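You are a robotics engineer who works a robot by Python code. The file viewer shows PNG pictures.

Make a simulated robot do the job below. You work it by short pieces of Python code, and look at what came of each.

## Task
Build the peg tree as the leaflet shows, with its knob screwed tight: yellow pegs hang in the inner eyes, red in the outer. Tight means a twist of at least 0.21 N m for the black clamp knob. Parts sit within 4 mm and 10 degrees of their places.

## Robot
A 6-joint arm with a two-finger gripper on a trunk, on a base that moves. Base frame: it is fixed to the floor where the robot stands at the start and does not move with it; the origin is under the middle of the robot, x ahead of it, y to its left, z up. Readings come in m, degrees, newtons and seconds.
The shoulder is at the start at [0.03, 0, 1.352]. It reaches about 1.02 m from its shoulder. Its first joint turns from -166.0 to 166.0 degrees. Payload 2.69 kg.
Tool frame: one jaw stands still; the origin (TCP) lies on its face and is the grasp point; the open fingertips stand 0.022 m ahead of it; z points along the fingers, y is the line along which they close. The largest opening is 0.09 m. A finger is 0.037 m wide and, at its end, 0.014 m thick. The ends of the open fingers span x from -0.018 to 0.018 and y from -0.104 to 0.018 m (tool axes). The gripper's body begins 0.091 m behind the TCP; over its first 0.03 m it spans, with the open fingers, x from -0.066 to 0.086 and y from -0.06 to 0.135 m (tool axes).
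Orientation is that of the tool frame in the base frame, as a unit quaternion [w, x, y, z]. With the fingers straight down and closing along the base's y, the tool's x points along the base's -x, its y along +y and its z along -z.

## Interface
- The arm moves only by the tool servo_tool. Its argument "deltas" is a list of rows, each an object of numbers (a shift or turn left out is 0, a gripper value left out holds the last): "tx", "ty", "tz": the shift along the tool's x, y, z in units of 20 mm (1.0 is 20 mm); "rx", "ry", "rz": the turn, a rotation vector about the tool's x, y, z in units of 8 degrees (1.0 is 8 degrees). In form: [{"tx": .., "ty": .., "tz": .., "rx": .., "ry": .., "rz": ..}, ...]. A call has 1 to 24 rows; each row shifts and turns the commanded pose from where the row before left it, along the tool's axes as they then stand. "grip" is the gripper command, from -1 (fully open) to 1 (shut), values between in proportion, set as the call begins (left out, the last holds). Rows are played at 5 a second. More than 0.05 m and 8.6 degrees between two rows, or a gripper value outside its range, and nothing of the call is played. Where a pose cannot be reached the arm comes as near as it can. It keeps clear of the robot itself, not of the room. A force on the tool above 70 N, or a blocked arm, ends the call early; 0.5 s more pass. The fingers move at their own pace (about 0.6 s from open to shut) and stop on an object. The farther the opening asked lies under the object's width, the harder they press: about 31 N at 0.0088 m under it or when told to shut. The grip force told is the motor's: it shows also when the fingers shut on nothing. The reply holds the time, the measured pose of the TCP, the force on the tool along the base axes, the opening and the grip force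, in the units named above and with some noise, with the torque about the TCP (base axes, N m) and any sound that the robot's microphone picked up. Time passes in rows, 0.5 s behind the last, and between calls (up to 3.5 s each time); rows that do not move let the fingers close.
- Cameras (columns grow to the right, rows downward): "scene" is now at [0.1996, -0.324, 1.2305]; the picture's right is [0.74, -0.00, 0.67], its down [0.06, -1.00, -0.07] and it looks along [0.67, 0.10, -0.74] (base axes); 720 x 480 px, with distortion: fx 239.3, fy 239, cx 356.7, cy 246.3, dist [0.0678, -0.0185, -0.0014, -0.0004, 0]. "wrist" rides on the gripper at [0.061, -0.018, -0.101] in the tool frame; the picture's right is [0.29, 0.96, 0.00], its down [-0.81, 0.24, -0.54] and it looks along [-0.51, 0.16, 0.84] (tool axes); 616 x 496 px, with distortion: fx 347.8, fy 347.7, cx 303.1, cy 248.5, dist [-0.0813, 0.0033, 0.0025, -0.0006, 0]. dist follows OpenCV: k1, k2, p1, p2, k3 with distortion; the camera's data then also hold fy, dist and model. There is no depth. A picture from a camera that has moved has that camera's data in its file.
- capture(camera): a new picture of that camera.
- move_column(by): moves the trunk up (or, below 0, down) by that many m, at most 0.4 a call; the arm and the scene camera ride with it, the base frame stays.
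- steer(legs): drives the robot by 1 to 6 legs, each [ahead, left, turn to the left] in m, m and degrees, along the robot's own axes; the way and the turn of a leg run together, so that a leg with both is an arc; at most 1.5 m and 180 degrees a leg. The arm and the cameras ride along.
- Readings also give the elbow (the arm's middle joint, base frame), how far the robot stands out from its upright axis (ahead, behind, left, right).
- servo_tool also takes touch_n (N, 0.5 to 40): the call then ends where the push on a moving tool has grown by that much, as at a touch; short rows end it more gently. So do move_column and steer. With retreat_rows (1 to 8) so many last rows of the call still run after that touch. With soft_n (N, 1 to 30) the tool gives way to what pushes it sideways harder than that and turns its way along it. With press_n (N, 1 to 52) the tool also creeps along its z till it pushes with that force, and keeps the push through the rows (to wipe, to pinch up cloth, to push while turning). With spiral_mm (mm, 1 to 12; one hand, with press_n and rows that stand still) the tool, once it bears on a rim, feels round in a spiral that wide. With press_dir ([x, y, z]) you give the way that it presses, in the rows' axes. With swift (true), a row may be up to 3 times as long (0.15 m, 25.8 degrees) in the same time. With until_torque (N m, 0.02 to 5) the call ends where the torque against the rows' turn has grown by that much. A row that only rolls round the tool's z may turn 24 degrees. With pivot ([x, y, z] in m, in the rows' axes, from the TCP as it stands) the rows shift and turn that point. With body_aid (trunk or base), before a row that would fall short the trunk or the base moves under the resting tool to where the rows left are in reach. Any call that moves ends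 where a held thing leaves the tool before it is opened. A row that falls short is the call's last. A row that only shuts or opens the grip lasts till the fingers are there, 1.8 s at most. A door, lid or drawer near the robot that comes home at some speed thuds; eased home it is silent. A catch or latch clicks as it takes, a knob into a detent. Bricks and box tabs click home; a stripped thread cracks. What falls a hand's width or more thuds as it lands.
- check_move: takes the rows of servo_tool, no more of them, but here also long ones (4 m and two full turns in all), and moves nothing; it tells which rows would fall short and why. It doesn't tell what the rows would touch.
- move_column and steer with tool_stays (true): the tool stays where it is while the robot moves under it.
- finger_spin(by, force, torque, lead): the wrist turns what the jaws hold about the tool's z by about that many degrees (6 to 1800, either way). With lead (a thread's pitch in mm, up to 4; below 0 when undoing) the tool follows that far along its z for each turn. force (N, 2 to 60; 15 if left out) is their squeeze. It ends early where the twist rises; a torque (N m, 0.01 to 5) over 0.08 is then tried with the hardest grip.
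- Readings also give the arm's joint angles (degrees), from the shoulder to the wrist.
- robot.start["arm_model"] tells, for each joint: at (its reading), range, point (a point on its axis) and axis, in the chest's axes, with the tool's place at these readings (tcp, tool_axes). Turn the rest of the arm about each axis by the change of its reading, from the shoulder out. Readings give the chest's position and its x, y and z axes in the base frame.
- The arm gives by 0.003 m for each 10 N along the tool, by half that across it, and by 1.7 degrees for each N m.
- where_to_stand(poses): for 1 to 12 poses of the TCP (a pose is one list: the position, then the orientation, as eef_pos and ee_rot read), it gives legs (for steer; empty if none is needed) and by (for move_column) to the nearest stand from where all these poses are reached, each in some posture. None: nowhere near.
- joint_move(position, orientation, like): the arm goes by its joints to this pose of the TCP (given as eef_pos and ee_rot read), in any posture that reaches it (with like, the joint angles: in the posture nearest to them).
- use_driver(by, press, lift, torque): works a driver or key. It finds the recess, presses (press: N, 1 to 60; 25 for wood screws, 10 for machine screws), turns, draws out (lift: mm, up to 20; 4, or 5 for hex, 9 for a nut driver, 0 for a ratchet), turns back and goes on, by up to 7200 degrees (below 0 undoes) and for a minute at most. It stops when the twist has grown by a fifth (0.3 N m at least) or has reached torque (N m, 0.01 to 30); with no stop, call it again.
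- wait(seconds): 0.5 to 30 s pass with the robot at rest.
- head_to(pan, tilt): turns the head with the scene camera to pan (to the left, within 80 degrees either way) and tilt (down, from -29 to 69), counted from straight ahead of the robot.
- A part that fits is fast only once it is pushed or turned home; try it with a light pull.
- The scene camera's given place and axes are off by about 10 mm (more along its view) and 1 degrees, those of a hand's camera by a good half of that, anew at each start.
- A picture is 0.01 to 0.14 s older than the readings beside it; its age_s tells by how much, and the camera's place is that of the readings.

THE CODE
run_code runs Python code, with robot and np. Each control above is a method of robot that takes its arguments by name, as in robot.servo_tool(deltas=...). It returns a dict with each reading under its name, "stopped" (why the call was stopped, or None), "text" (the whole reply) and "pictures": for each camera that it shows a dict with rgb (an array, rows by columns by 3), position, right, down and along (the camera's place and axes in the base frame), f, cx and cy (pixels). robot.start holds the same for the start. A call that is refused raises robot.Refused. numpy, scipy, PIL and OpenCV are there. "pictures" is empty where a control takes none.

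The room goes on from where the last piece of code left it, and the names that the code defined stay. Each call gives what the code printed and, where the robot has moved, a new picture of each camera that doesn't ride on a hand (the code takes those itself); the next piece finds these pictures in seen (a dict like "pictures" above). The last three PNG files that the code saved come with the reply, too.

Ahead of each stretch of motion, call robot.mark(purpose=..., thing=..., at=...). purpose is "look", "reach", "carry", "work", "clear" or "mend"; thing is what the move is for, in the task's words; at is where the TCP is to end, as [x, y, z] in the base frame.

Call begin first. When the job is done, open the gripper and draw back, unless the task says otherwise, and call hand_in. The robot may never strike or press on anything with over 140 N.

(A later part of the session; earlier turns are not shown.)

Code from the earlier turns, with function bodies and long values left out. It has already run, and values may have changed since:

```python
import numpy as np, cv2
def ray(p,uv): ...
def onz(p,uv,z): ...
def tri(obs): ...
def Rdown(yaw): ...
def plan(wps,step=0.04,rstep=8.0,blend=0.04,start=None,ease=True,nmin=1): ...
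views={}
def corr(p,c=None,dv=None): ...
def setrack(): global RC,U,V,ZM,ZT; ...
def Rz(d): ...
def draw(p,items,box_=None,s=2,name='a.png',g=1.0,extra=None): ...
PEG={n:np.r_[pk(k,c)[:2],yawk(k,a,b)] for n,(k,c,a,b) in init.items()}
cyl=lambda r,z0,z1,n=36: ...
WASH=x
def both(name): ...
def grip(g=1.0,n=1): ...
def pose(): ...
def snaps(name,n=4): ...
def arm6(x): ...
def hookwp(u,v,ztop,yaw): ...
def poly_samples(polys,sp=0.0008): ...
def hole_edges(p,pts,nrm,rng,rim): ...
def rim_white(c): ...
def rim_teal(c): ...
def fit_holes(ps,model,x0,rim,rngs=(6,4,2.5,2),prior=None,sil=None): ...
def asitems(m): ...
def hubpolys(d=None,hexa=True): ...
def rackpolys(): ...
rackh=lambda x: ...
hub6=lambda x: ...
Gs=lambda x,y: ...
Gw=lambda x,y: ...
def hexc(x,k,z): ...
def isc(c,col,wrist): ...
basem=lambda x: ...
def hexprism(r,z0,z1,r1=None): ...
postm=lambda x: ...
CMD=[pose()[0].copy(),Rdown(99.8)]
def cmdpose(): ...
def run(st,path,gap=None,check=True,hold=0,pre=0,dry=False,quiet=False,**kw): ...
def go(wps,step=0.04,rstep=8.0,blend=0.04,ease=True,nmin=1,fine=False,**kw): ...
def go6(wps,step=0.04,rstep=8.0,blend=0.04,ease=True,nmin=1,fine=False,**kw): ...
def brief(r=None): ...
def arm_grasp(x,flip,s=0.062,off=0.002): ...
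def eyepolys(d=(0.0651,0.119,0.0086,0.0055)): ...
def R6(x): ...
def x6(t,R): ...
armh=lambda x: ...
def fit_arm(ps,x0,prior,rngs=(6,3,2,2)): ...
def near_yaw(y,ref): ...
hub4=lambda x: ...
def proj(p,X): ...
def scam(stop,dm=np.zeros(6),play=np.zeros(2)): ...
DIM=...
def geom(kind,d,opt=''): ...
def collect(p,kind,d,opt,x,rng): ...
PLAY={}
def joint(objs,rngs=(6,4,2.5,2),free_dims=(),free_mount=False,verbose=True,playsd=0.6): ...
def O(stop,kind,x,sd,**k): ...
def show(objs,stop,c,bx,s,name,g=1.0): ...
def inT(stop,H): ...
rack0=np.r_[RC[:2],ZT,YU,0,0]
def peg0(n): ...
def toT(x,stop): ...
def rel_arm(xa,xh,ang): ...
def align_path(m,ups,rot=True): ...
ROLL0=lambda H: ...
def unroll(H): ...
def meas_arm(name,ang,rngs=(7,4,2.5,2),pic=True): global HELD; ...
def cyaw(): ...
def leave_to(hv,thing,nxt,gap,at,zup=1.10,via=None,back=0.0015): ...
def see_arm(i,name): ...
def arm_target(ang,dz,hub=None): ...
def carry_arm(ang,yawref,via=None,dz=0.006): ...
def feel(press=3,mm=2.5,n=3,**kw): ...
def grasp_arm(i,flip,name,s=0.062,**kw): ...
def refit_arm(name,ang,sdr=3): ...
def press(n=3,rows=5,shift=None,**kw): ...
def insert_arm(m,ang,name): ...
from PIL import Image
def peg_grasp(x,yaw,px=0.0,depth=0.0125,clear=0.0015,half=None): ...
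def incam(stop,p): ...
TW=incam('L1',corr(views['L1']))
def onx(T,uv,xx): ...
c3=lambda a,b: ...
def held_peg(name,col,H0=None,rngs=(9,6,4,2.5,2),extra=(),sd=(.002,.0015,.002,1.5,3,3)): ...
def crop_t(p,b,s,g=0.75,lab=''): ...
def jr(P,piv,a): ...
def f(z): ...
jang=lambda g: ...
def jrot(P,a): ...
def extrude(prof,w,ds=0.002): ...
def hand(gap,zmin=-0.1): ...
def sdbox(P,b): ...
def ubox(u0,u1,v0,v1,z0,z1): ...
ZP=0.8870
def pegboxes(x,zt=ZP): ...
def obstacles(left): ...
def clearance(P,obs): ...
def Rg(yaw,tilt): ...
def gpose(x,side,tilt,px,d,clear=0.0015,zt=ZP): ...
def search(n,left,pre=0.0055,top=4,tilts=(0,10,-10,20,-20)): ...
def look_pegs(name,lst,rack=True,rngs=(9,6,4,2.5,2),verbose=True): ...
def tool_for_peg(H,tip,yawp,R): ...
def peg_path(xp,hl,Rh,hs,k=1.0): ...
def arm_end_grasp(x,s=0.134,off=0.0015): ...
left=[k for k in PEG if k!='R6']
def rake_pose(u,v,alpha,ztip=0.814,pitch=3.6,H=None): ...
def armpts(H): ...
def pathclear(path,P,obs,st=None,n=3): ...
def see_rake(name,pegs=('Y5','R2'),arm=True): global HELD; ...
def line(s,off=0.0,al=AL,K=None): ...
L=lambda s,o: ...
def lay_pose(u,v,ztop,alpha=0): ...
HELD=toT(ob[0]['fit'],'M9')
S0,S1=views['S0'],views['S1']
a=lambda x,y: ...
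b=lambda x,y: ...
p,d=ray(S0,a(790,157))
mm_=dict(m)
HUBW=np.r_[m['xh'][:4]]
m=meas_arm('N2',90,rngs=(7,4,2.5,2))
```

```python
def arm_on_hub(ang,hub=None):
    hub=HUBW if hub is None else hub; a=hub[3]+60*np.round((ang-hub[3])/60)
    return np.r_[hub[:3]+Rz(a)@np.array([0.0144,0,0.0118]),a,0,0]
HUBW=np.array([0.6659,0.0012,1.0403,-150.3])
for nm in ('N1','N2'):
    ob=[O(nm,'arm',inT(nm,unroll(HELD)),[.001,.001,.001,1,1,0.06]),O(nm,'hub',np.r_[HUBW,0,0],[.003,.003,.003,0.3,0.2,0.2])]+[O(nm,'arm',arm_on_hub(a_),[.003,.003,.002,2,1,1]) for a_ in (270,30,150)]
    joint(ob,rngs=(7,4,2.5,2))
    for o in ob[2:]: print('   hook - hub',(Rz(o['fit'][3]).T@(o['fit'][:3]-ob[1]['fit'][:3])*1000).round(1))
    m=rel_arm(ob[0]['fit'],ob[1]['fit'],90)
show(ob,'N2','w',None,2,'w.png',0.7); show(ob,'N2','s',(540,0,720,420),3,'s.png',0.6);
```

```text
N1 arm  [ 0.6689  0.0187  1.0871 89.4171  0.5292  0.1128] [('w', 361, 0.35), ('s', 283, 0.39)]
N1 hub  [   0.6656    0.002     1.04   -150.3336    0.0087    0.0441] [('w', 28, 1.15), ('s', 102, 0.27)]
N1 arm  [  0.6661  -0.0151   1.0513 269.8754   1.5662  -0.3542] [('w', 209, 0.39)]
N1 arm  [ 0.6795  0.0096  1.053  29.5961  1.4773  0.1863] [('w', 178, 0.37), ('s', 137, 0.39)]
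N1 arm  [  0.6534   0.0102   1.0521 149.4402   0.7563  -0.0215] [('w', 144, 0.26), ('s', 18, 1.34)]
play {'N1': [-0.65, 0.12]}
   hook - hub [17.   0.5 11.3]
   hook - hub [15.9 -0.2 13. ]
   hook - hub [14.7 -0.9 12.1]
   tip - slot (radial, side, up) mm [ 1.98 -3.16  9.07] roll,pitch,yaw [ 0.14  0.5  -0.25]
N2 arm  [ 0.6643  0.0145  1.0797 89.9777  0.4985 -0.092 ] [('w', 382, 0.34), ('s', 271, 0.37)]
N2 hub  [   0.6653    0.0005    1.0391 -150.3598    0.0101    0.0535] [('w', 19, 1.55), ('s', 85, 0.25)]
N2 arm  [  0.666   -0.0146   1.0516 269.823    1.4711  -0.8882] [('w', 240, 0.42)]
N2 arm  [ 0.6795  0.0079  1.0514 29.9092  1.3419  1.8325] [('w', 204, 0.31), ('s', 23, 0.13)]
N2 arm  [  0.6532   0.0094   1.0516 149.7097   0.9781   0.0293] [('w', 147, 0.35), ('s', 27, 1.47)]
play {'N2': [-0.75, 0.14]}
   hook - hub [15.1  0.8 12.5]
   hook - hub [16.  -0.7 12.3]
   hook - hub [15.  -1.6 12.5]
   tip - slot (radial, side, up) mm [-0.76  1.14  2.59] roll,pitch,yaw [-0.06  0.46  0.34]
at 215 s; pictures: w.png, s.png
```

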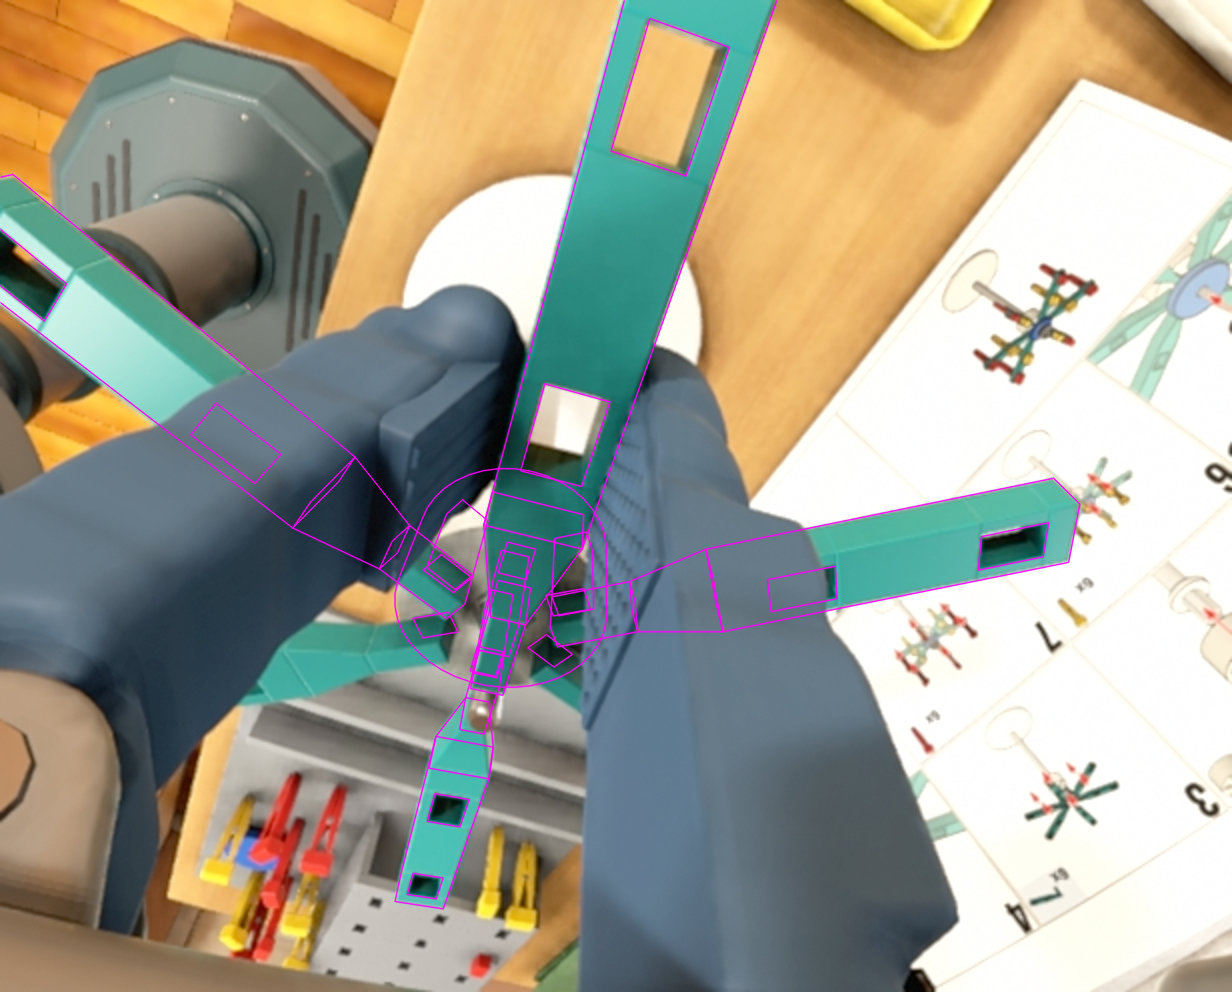

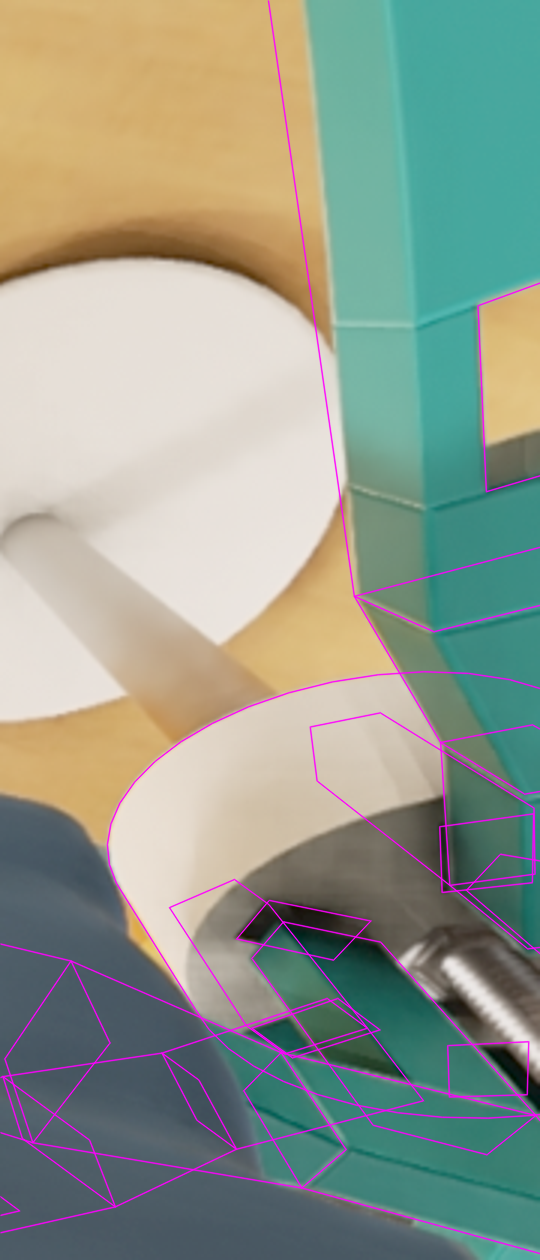

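```python
m=rel_arm(ob[0]['fit'],np.array([0.6662,0.0008,1.0408,-150.3,0,0]),90)
mm_=dict(m); mm_['rv']=m['rv']*[0.5,0.7,0.8]
t0=views['N2']['tcp']; t1,_=pose(); mm_['tip']=m['tip']+(t1-t0); mm_['slot']=m['slot']+(t1-t0)
P=align_path(mm_,[0.0022,0.0018,0.0008,-0.0004,-0.0016,-0.003,-0.006,-0.010,-0.014,-0.018,-0.022,-0.0245,-0.026,-0.0275])
z0=t1[2]-m['d'][2]
run((t1,CMD[1].copy()),P,touch_n=3.2); print('depth',z0-pose()[0][2])
m=meas_arm('N3',90)
```

```text
tip - slot (radial, side, up) mm [-1.08  1.98  0.88] roll,pitch,yaw [-0.09  0.5   0.28]
t217.9 [0.6758 0.0755 1.0559] yaw -90.5 lean [0.19 0.8 ] F [-0.5, 2.8, 0.3] T [0.07, -0.03, 0.0] gap 0.0178 gf 31.5 J1,6,7 [-33.4, 44.2, 123.2]
    ["stopped in row 13: the force on the tool changed by as much as was asked; the commanded pose now lies on the row's line, as far along as the tool got"]
   vs target [ 0.4 -0.5  5.2] cam-cmd [ 0.7 -0.   0. ] [ 0.08 -0.15 -0.35] eef-cmd [ 1.8 -0.2 -0.6] rows 14
depth 0.021990311423617737
   held [-0.0608 -0.0089 -0.0013] [0.78 0.02] [('w', 382, 0.28), ('s', 247, 0.31)] hub [   0.6654    0.0001    1.04   -150.5502    0.05      0.0765] [('w', 63, 0.84), ('s', 48, 0.23)]
   tip - slot (radial, side, up) mm [  0.35  -0.87 -21.67] roll,pitch,yaw [-0.08 -0.06 -0.06]
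at 218 s; pictures: scene, a.png
```

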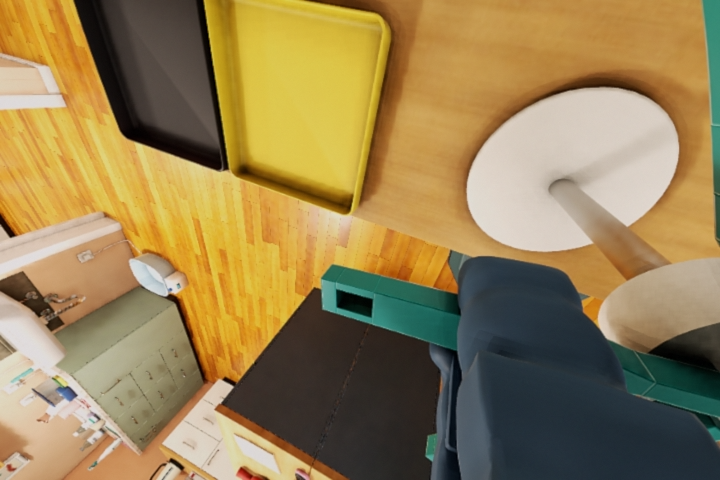

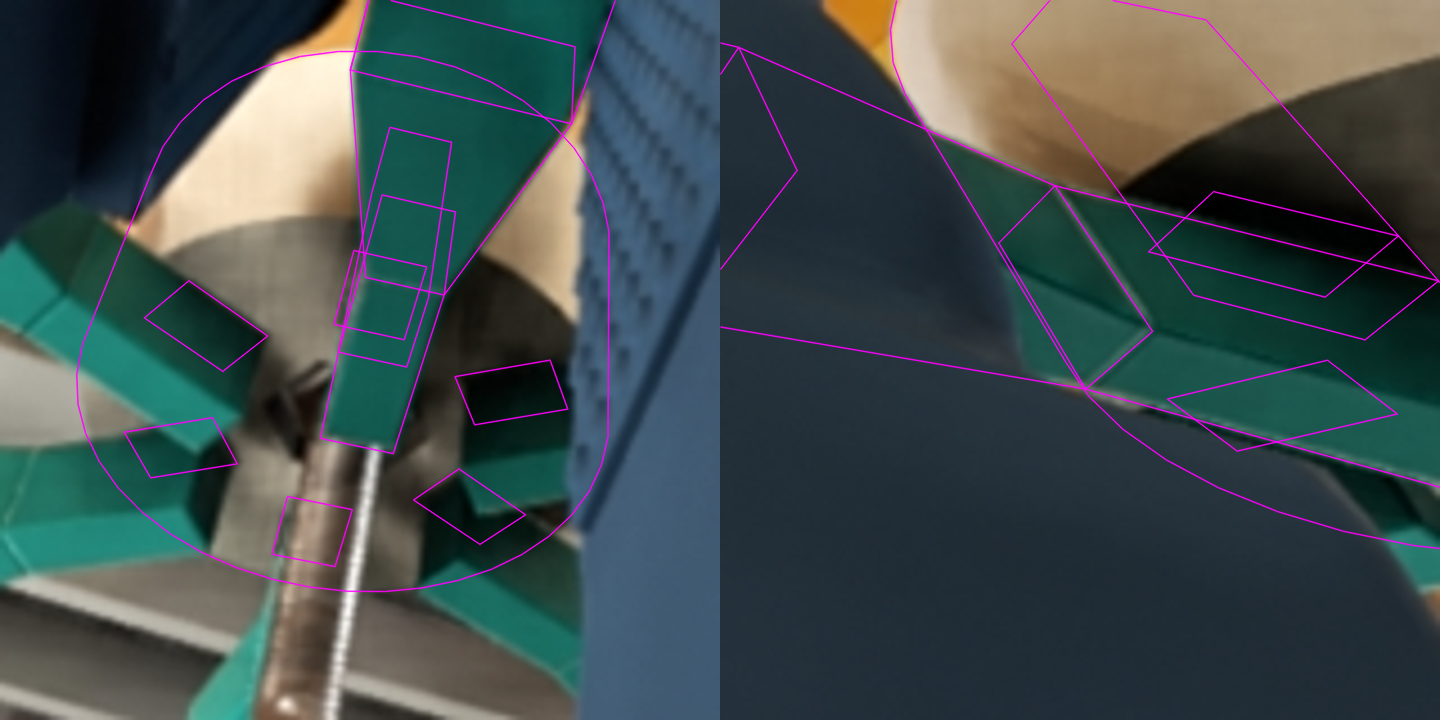

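```python
t1,_=pose(); R=CMD[1].copy()
robot.mark(purpose='work',thing='teal arm (push it home in the slot)',at=[float(v) for v in t1-[0,0,0.005]])
run((t1,R),[(t1+[-0.0002,0.0006,-dz],R) for dz in (0.001,0.0028,0.0044,0.0056,0.0064)],touch_n=3.2)
m=meas_arm('N4',90)
```

```text
t219.5 [0.6754 0.0771 1.0514] yaw -90.4 lean [0.09 0.59] F [0.0, 0.2, -0.6] T [0.02, -0.03, 0.01] gap 0.0178 gf 31.6 J1,6,7 [-33.5, 43.9, 123.4]
    ["stopped in row 5: the force on the tool changed by as much as was asked; the commanded pose now lies on the row's line, as far along as the tool got"]
   vs target [-0.2  1.   1.9] cam-cmd [0.4 1.  0. ] [-0.14 -0.04 -0.12] eef-cmd [ 0.7 -0.1 -0.6] rows 5
   held [-0.0607 -0.0089 -0.0016] [1.05 0.01] [('w', 386, 0.28), ('s', 248, 0.28)] hub [   0.6656    0.0017    1.0396 -150.7933   -0.0041    0.1401] [('w', 55, 0.9), ('s', 40, 0.25)]
   tip - slot (radial, side, up) mm [  0.07  -0.28 -25.26] roll,pitch,yaw [-0.01  0.33  0.36]
at 219 s; pictures: scene, a.png
```

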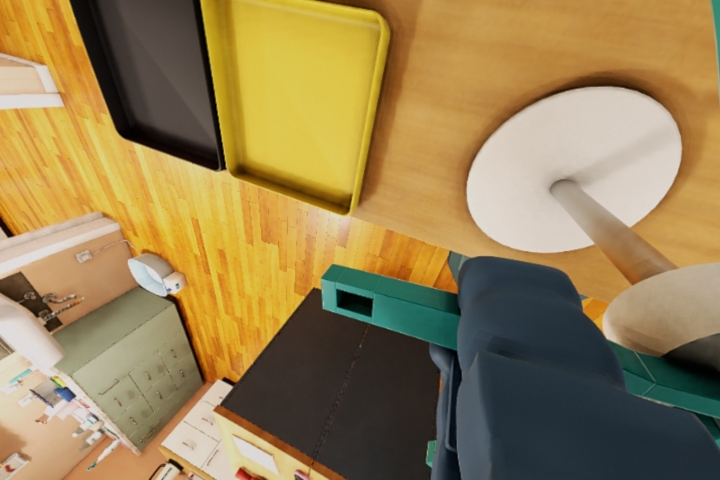

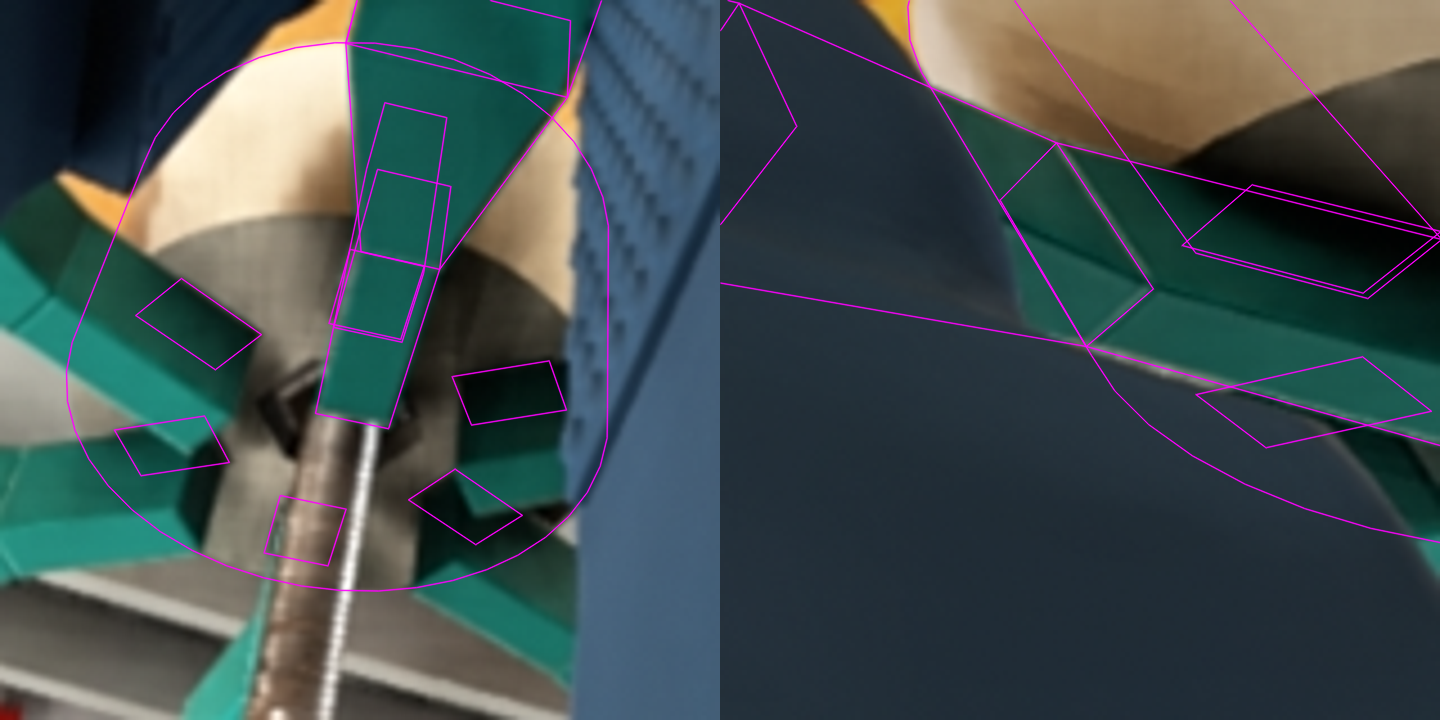

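```python
for k in ('M2','M3'): PLAY[k]=PLAY['M1']
def wash_crop(k,c,half=55,s=5,items=None):
    p=scam(k,play=PLAY.get(k,np.zeros(2))) if c=='s' else corr(views[k]); uv=proj(p,np.array([WASH[0],WASH[1],ZM+0.01]))[0]; h,w_=p['rgb'].shape[:2]
    x0=int(np.clip(uv[0]-half,0,w_-2*half)); y0=int(np.clip(uv[1]-half,0,h-2*half)); return draw(p,items or [],(x0,y0,x0+2*half,y0+2*half),s,None,0.7)
Image.fromarray(np.vstack([np.hstack([wash_crop('M3','s'),wash_crop('M1','s'),wash_crop('L8','w')]),np.hstack([wash_crop('A1','w'),wash_crop('L2','s'),wash_crop('A2','w')])])).save('a.png')
```

```text
at 219 s; pictures: a.png
```

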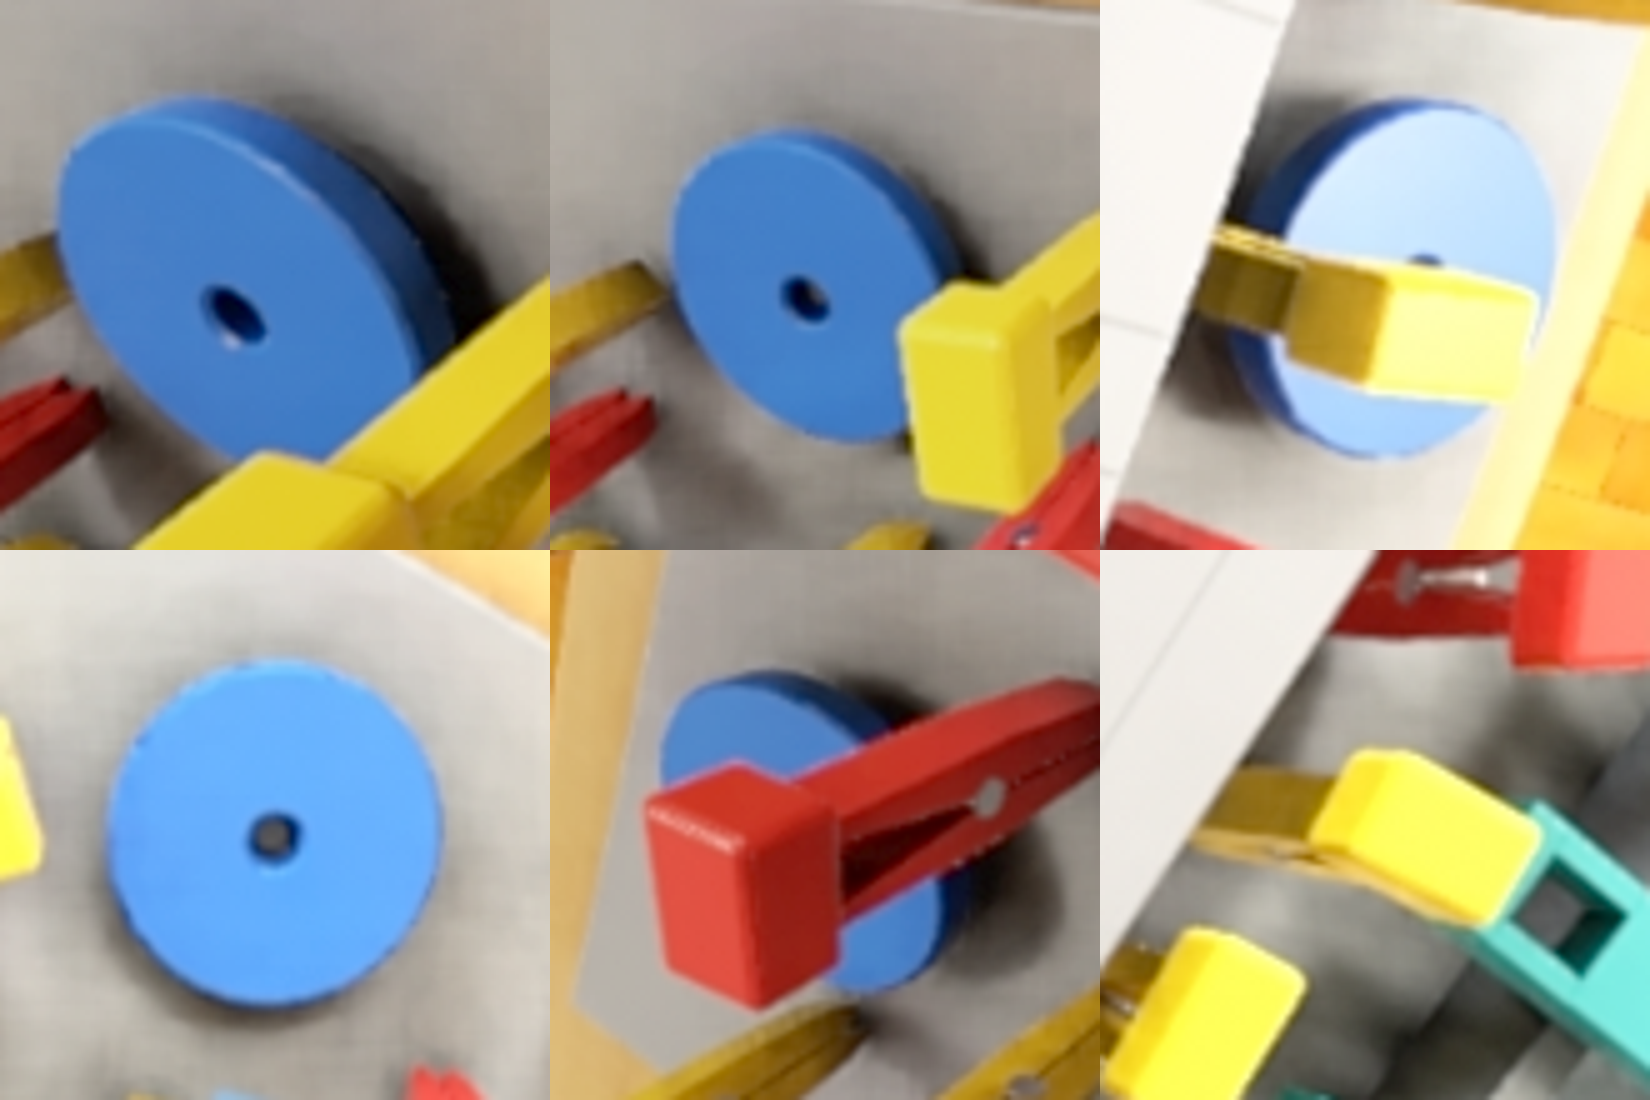

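```python
def wcam(k,c): return scam(k,play=PLAY.get(k,np.zeros(2))) if c=='s' else corr(views[k])
def wpx(k,c,q,tile,half=55,s=5):
    p=wcam(k,c); uv=proj(p,np.array([WASH[0],WASH[1],ZM+0.01]))[0]; h,w_=p['rgb'].shape[:2]
    x0=int(np.clip(uv[0]-half,0,w_-2*half)); y0=int(np.clip(uv[1]-half,0,h-2*half)); return np.array([x0+(q[0]-550*tile[0])/s-.5,y0+(q[1]-550*tile[1])/s-.5])
ob_=[(wcam('M3','s'),wpx('M3','s',(233,316),(0,0))),(wcam('M1','s'),wpx('M1','s',(805,299),(1,0))),(wcam('A1','w'),wpx('A1','w',(274,838),(0,1)))]
C,e=tri(ob_); print(C,C[2]-ZM,e)
for th in (0.008,0.011):
    its=[([cyl(0.0288,-th,0,60),cyl(0.0288,-1e-5,0,60),cyl(0.0045,-1e-5,0,30)],np.eye(3),C)]
    Image.fromarray(np.hstack([wash_crop('M3','s',items=its),wash_crop('M1','s',items=its),wash_crop('L8','w',items=its)])).save('a.png' if th<0.01 else 'b.png')
res=[]
for yw in range(-180,180,3):
    R=Rdown(yw); best=None
    H=hand(0.0576+0.007)
    for px in (-0.006,-0.003,0,0.003,0.006):
        t=np.r_[C[:2],ZM+0.023]+R@np.array([-px,0.0288+0.0015,0])
        m_=min(min(clearance(H[::2]@R.T+t+[0,0,dz],obstacles(left)).values(),default=0.02) for dz in (0,0.025,0.05))
        if best is None or m_>best[0]: best=(round(float(m_),4),yw,px)
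    res.append(best)
print([b for b in res if b[0]>0.0005])
```

```text
[ 0.5169 -0.5713  0.8252] 0.017380836739301797 [[0.4, -0.6], [-0.5, -0.0], [0.1, 0.5]]
[(0.0012, -153, -0.006), (0.0039, -150, -0.006), (0.0053, -147, -0.006), (0.0049, -144, -0.006), (0.0043, -141, 0), (0.0049, -138, -0.006), (0.005, -135, -0.006), (0.0047, -132, -0.003), (0.0047, -129, 0), (0.0051, -126, 0.003), (0.0047, -123, 0.006), (0.0032, -120, 0.006), (0.0007, -117, 0.006), (0.0027, 33, 0.006), (0.004, 36, 0.006), (0.0039, 39, 0.006), (0.0043, 42, 0.003), (0.005, 45, 0), (0.0046, 48, -0.003), (0.0037, 51, -0.006), (0.0039, 54, -0.006), (0.0021, 57, -0.006)]
at 219 s; pictures: a.png, b.png
```

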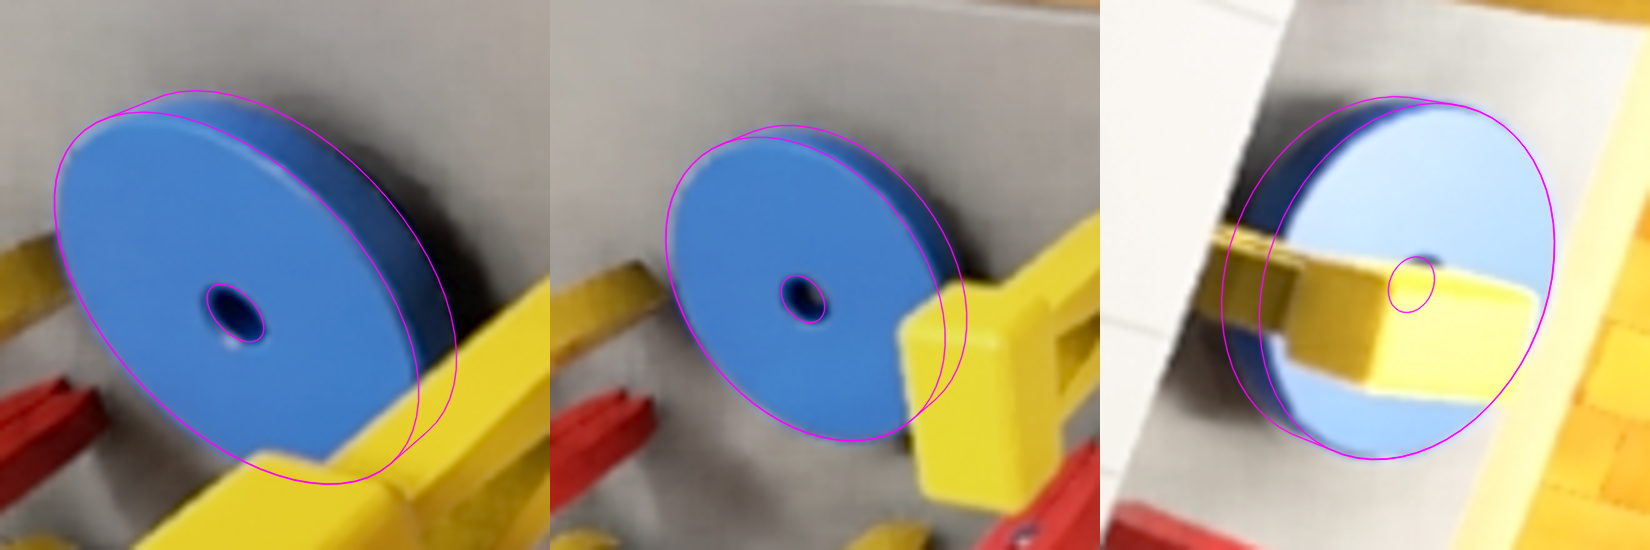

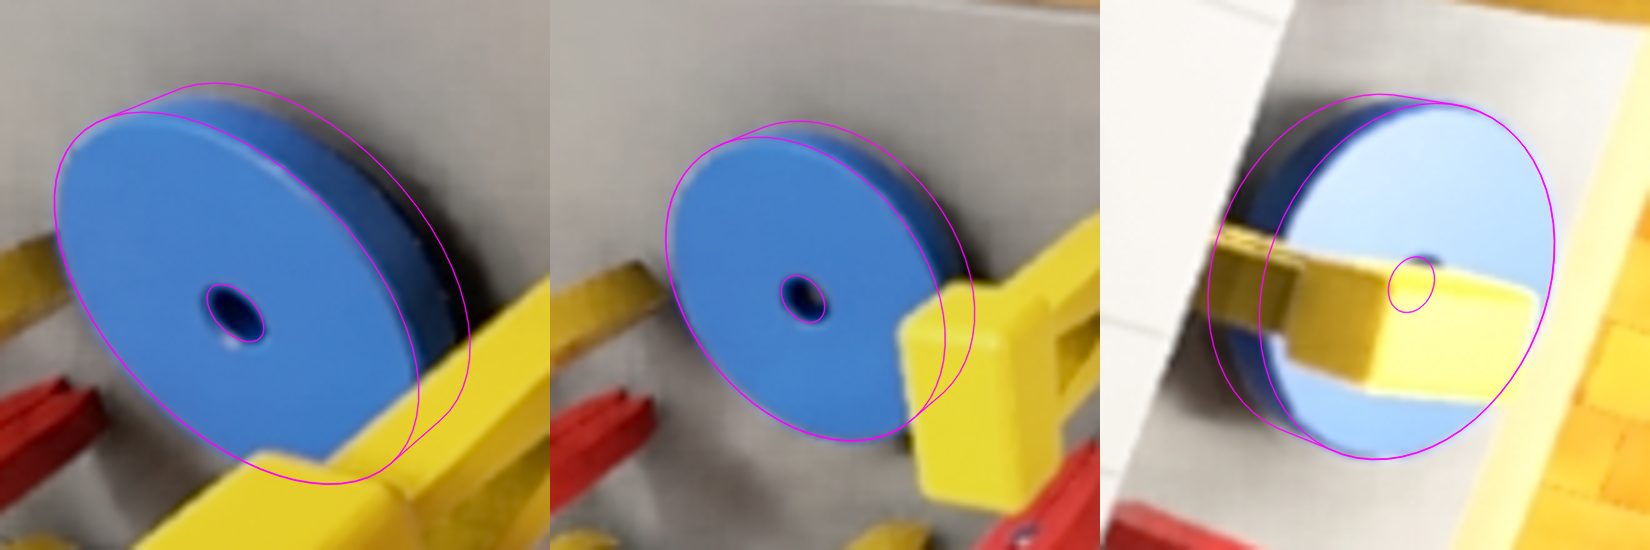

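```python
WC_=C.copy(); DIM['wash']=np.array([0.0282,0.008,0.0045])
Rw=Rdown(45); tw_=np.r_[WC_[:2],ZM+0.0232]+Rw@np.array([0,0.0282+0.002,0])
t0,R0=cmdpose(); y0=cyaw(); a=t0+R0[:,1]*0.002
st,path=plan([(a[0],a[1],t0[2]+0.003,y0),(a[0],a[1],1.125,y0),(0.63,-0.25,1.125,-20),(tw_[0],tw_[1],0.985,45),(tw_[0],tw_[1],0.922,45)],0.04,8,0.025,start=cmdpose())
k=next(i for i,(p,_) in enumerate(path) if p[2]>1.10)+1; print(k,len(path))
robot.mark(purpose='clear',thing='teal arm',at=[float(v) for v in path[k-1][0]])
run(st,path[:k],gap=0.026,pre=1)
robot.mark(purpose='reach',thing='blue washer',at=[float(v) for v in tw_])
run(path[k-1],path[k:],gap=0.0635)
both('O1')
ob=[O('O1','wash',np.r_[WC_,0,0,0],[.003,.003,.001,0.1,0.3,0.3],name='wash'),O('O1','rack',rack0,[.004,.004,.004,1,0.4,0.4],name='rack')]+[O('O1','peg',np.r_[PEG[n][:2],ZP,PEG[n][2],0,0],[.003,.003,.001,4,0.5,0.5],opt=n[0].lower(),name=n) for n in ('Y1','Y2','Y3','R3','R4','R5')]
joint(ob,rngs=(9,6,4,2.5,2)); PLAY['last']=PLAY['O1']
show(ob,'O1','w',None,2,'w.png'); show(ob,'O1','s',None,2,'s.png');
```

```text
2 23
t221.0 [0.6752 0.0756 1.1095] yaw -89.9 lean [0.06 0.05] F [0.5, -0.8, 0.5] T [-0.01, -0.04, -0.05] gap 0.0263 gf 0.0 J1,6,7 [-33.7, 51.2, 123.5]
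   vs target [-1.8  0.1  1.1] cam-cmd [-1.8  0.1  1.1] [ 0.05 -0.06  0.14] eef-cmd [-2.8 -0.  -1.1] rows 3
t226.5 [ 0.4957 -0.5504  0.9229] yaw 45.0 lean [-0.06 -0.1 ] F [0.0, -0.8, -0.7] T [0.06, 0.01, 0.0] gap 0.0631 gf 0.1 J1,6,7 [48.0, 15.5, -92.9]
   vs target [ 0.1 -0.4  0.9] cam-cmd [ 0.3 -0.4  0.7] [-0.11  0.07  0.01] eef-cmd [-0.3 -0.8 -0.9] rows 21
O1 wash wash [ 0.5166 -0.5713  0.8272 -0.0005 -0.0862  0.0424] [('w', 103, 0.59), ('s', 56, 0.97)]
O1 rack rack [ 0.6884 -0.605   0.8783 79.7184  0.101   0.1887] [('w', 108, 0.3), ('s', 10, 0.13)]
O1 peg Y1 [ 0.5082 -0.5026  0.8887 -8.1846  0.2381 -0.0721] [('s', 143, 0.18)]
O1 peg Y2 [ 0.5781 -0.5747  0.8873 -1.6954  0.1071 -0.0769] [('w', 63, 0.21)]
O1 peg Y3 [  0.5199  -0.6239   0.8882 -56.842    0.1214  -0.1181] [('w', 78, 0.25), ('s', 76, 0.32)]
O1 peg R3 [ 0.5564 -0.5232  0.8877 99.1492  0.2569  0.1349] [('w', 87, 0.5), ('s', 123, 0.48)]
O1 peg R4 [ 0.5483 -0.6386  0.8883 76.5371  0.0462 -0.0678] [('w', 83, 0.46), ('s', 57, 0.28)]
O1 peg R5 [  0.5279  -0.6683   0.8876 -28.2569   0.1159  -0.0489] [('s', 71, 0.18)]
play {'O1': [0.0, -0.01]}
at 227 s; pictures: scene, w.png, s.png
```

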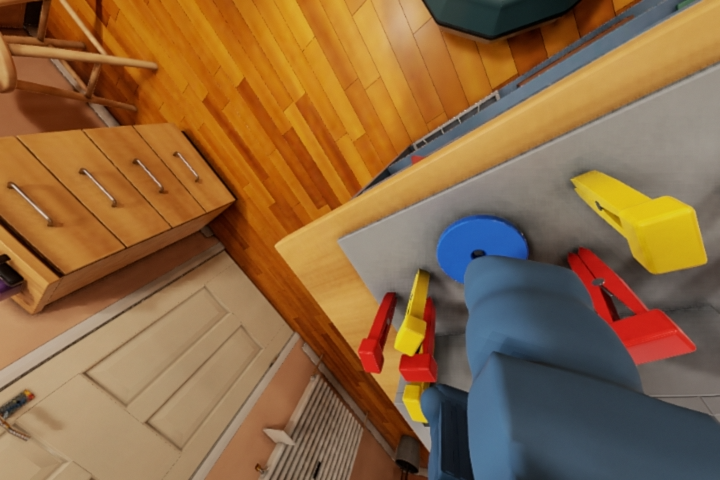

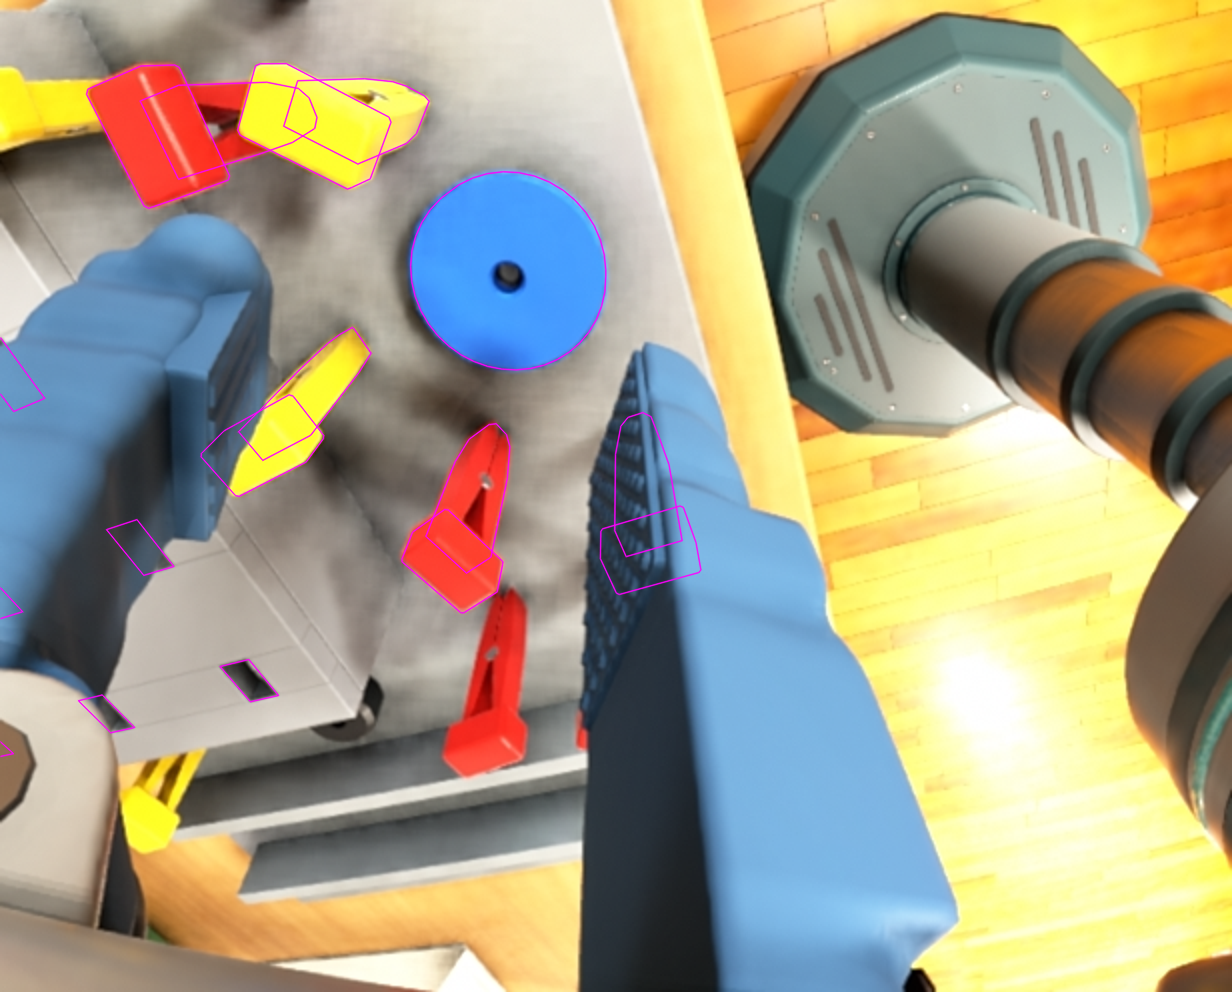

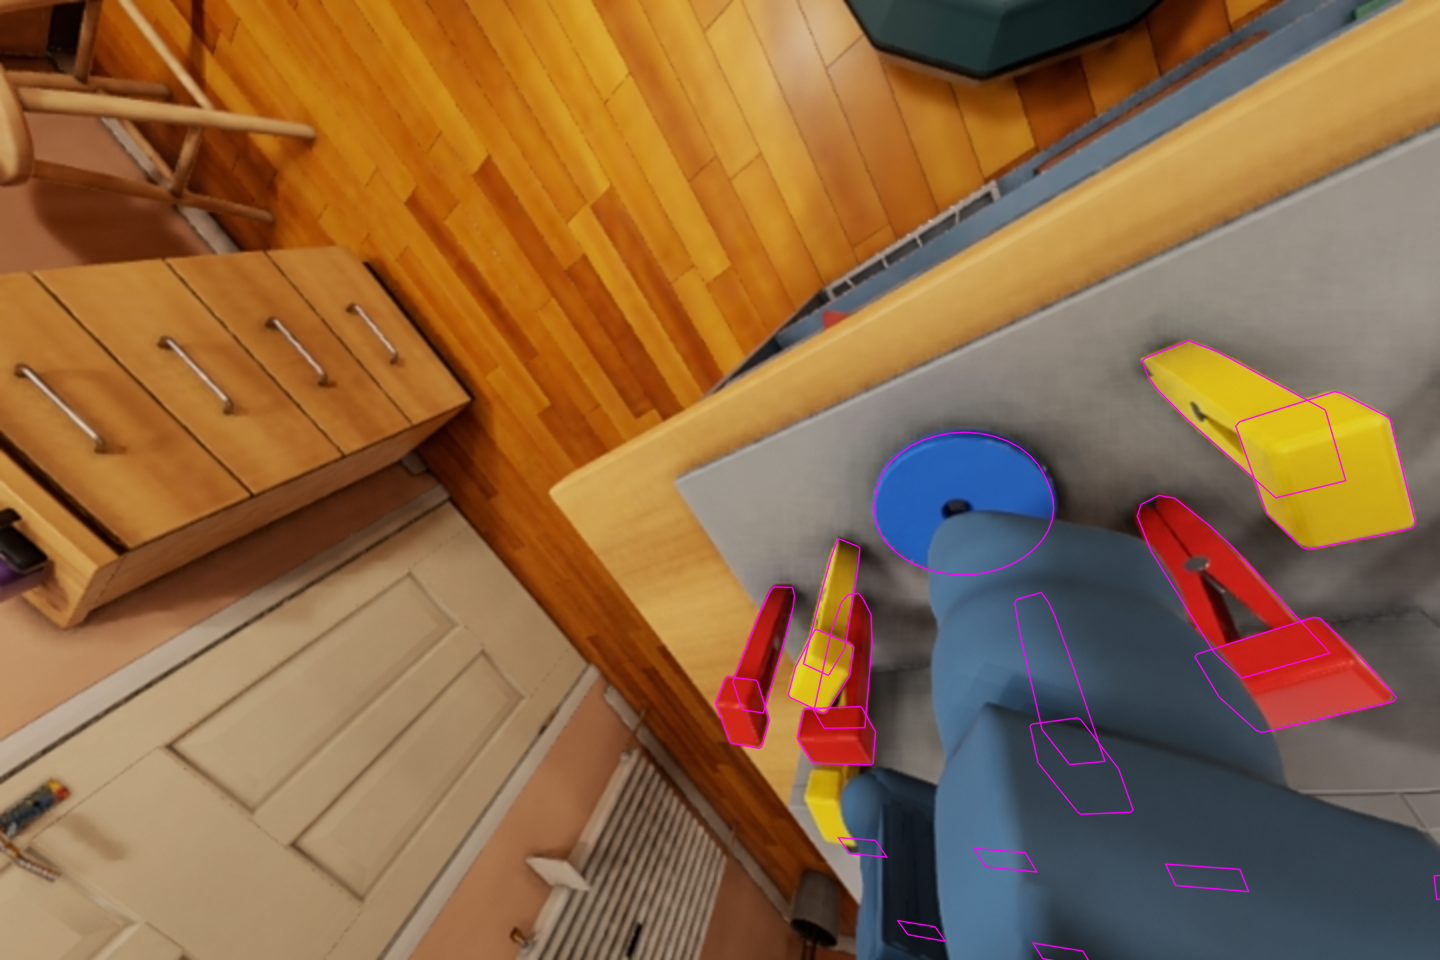

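```python
for px in [(0,670),(60,680),(105,730),(120,800),(110,920),(30,765)]:
    print(px,[onx(TW,(px[0]/2,px[1]/2),xx)[1:].round(4) for xx in (0.02,0.025,0.03)])
for o in ob[2:]:
    if o['name']!='R5': PEG[o['name']]=o['fit'][[0,1,3]].copy()
xw=ob[0]['fit']; H=hand(0.0631)
for yw in (42,45,48):
    for px in (-0.002,0,0.002):
        R=Rdown(yw); t=np.r_[xw[:2],ZM+0.0242]+R@np.array([-px,0.0282+0.0022,0]); cc={}
        for dz in np.arange(0,0.08,0.008):
            for k,v in clearance(H@R.T+t+[0,0,dz],obstacles(left)).items(): cc[k]=min(cc.get(k,1),v)
        print(yw,px,{k:round(float(v)*1000,1) for k,v in cc.items() if v<0.012})
```

```text
(0, 670) [array([-0.0442, -0.0787]), array([-0.0409, -0.0822]), array([-0.0375, -0.0857])]
(60, 680) [array([-0.0407, -0.0784]), array([-0.0378, -0.0819]), array([-0.0349, -0.0855])]
(105, 730) [array([-0.0364, -0.081 ]), array([-0.0341, -0.0842]), array([-0.0317, -0.0874])]
(120, 800) [array([-0.0334, -0.0849]), array([-0.0315, -0.0876]), array([-0.0295, -0.0903])]
(110, 920) [array([-0.0308, -0.0909]), array([-0.0292, -0.0929]), array([-0.0275, -0.0948])]
(30, 765) [array([-0.0389, -0.0841]), array([-0.0362, -0.0869]), array([-0.0335, -0.0898])]
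42 -0.002 {'Y2': 9.6, 'Y3': 1.2, 'R4': 4.8}
42 0 {'Y1': 10.8, 'Y2': 7.6, 'Y3': 3.1, 'R4': 4.9}
42 0.002 {'Y1': 9.2, 'Y2': 5.6, 'Y3': 5.1, 'R4': 4.8}
45 -0.002 {'Y2': 7.5, 'Y3': 3.5, 'R4': 3.9}
45 0 {'Y2': 5.5, 'Y3': 5.4, 'R4': 4.3}
45 0.002 {'Y1': 11.0, 'Y2': 3.5, 'Y3': 7.4, 'R4': 5.5}
48 -0.002 {'Y2': 5.3, 'Y3': 5.8, 'R4': 4.0}
48 0 {'Y2': 3.3, 'Y3': 7.7, 'R4': 5.6}
48 0.002 {'Y2': 1.4, 'Y3': 9.7, 'R4': 7.4}
at 227 s; pictures: none, as the robot has not moved
```

```python
R=Rdown(45); t=np.r_[xw[:2],0.8318]+R@np.array([-0.0003,0.0282+0.0022,0])
go6([(t+[0,0,0.02],R)],step=0.014,fine=True)
both('O2')
ob=[O('O2','wash',xw,[.003,.003,.002,0.1,0.3,0.3],name='wash')]+[O('O2','peg',np.r_[PEG[n][:2],ZP,PEG[n][2],0,0],[.003,.003,.002,4,0.5,0.5],opt=n[0].lower(),name=n) for n in ('Y3','R3','Y2')]
joint(ob,rngs=(9,6,4,2.5,2)); print(toT(ob[0]['fit'],'O2')[0])
show(ob,'O2','w',None,2,'w.png');
```

```text
t228.3 [ 0.4959 -0.5491  0.8496] yaw 45.0 lean [-0.01 -0.08] F [0.0, 0.7, 0.6] T [0.0, 0.01, 0.02] gap 0.0631 gf 0.0 J1,6,7 [47.9, 7.9, -92.6]
   vs target [ 0.6  0.5 -2.2] cam-cmd [ 0.8  0.2 -1.7] [-0.08  0.01 -0.02] eef-cmd [ 0.4 -1.7 -0.6] rows 7
O2 wash wash [ 0.516  -0.5713  0.8263 -0.0002 -0.0979  0.2465] [('w', 156, 0.28), ('s', 45, 0.16)]
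O2 peg Y3 [  0.5195  -0.6233   0.8868 -56.3223  -0.1626  -0.0746] [('w', 111, 0.25), ('s', 116, 0.44)]
O2 peg R3 [ 0.5551 -0.524   0.8872 99.1596  0.08   -0.1354] [('w', 143, 0.25)]
O2 peg Y2 [ 0.5765 -0.5752  0.8875 -2.0191  0.2607  0.0403] [('w', 68, 0.18)]
play {'O2': [0.15, -0.25]}
[ 0.0014 -0.0299  0.0233]
at 228 s; pictures: scene, w.png
```

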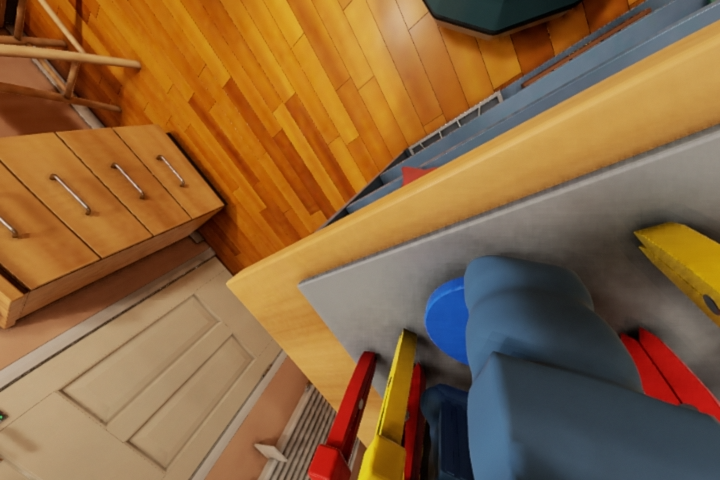

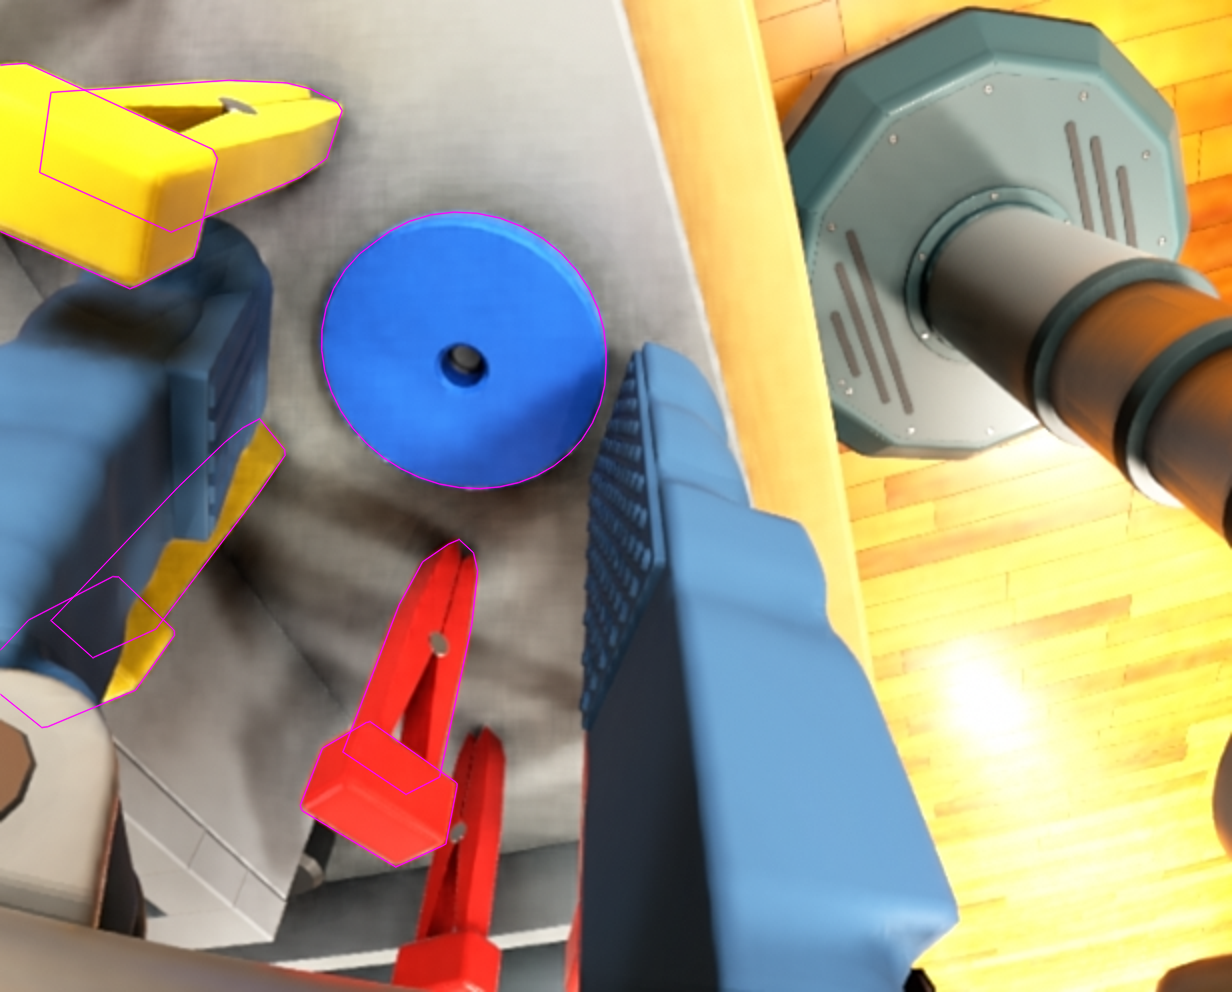

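```python
t1,R1=pose(); t2=t1+R1@np.array([0.001,-0.0010,0])-[0,0,0.018]
r=go6([(t2,Rdown(45))],step=0.005,fine=True,touch_n=2.5)
grip(1.0)
both('O3')
ob=[O('O3','wash',inT('O3',(np.array([0,-0.028,0.0053]),np.diag([-1.,1,-1]))),[.002,.002,.002,0.1,1,1],name='wash')]
joint(ob,rngs=(9,6,4,2.5,2)); HW=toT(ob[0]['fit'],'O3'); print(HW)
show(ob,'O3','w',None,2,'w.png');
```

```text
t229.6 [ 0.4949 -0.5502  0.832 ] yaw 45.0 lean [-0.04 -0.13] F [0.6, 0.1, -0.1] T [0.0, -0.02, -0.04] gap 0.0631 gf 0.2 J1,6,7 [48.1, 6.3, -92.7]
   vs target [-1.   0.3  0.4] cam-cmd [-0.4  0.5 -0.8] [-0.13  0.04 -0.04] eef-cmd [ 0.3  0.4 -0.1] rows 5
t230.8 [ 0.4964 -0.5503  0.8331] yaw 44.8 lean [-0.19 -0.09] F [1.6, -2.7, 0.4] T [-0.03, -0.04, -0.01] gap 0.0558 gf 30.8 J1,6,7 [48.1, 6.4, -92.5]
    ['mean force: [1.11, -1.25, 0.08]']
O3 wash wash [ 0.5154 -0.5701  0.8278 44.8453 -0.6791  1.0196] [('w', 166, 0.27), ('s', 48, 0.16)]
play {'O3': [0.17, -0.21]}
(array([ 0.0005, -0.0275,  0.0052]), array([[-0.9999,  0.0001,  0.0154],
       [-0.0002,  0.9999, -0.0166],
       [-0.0154, -0.0166, -0.9997]]))
at 231 s; pictures: scene, w.png
```

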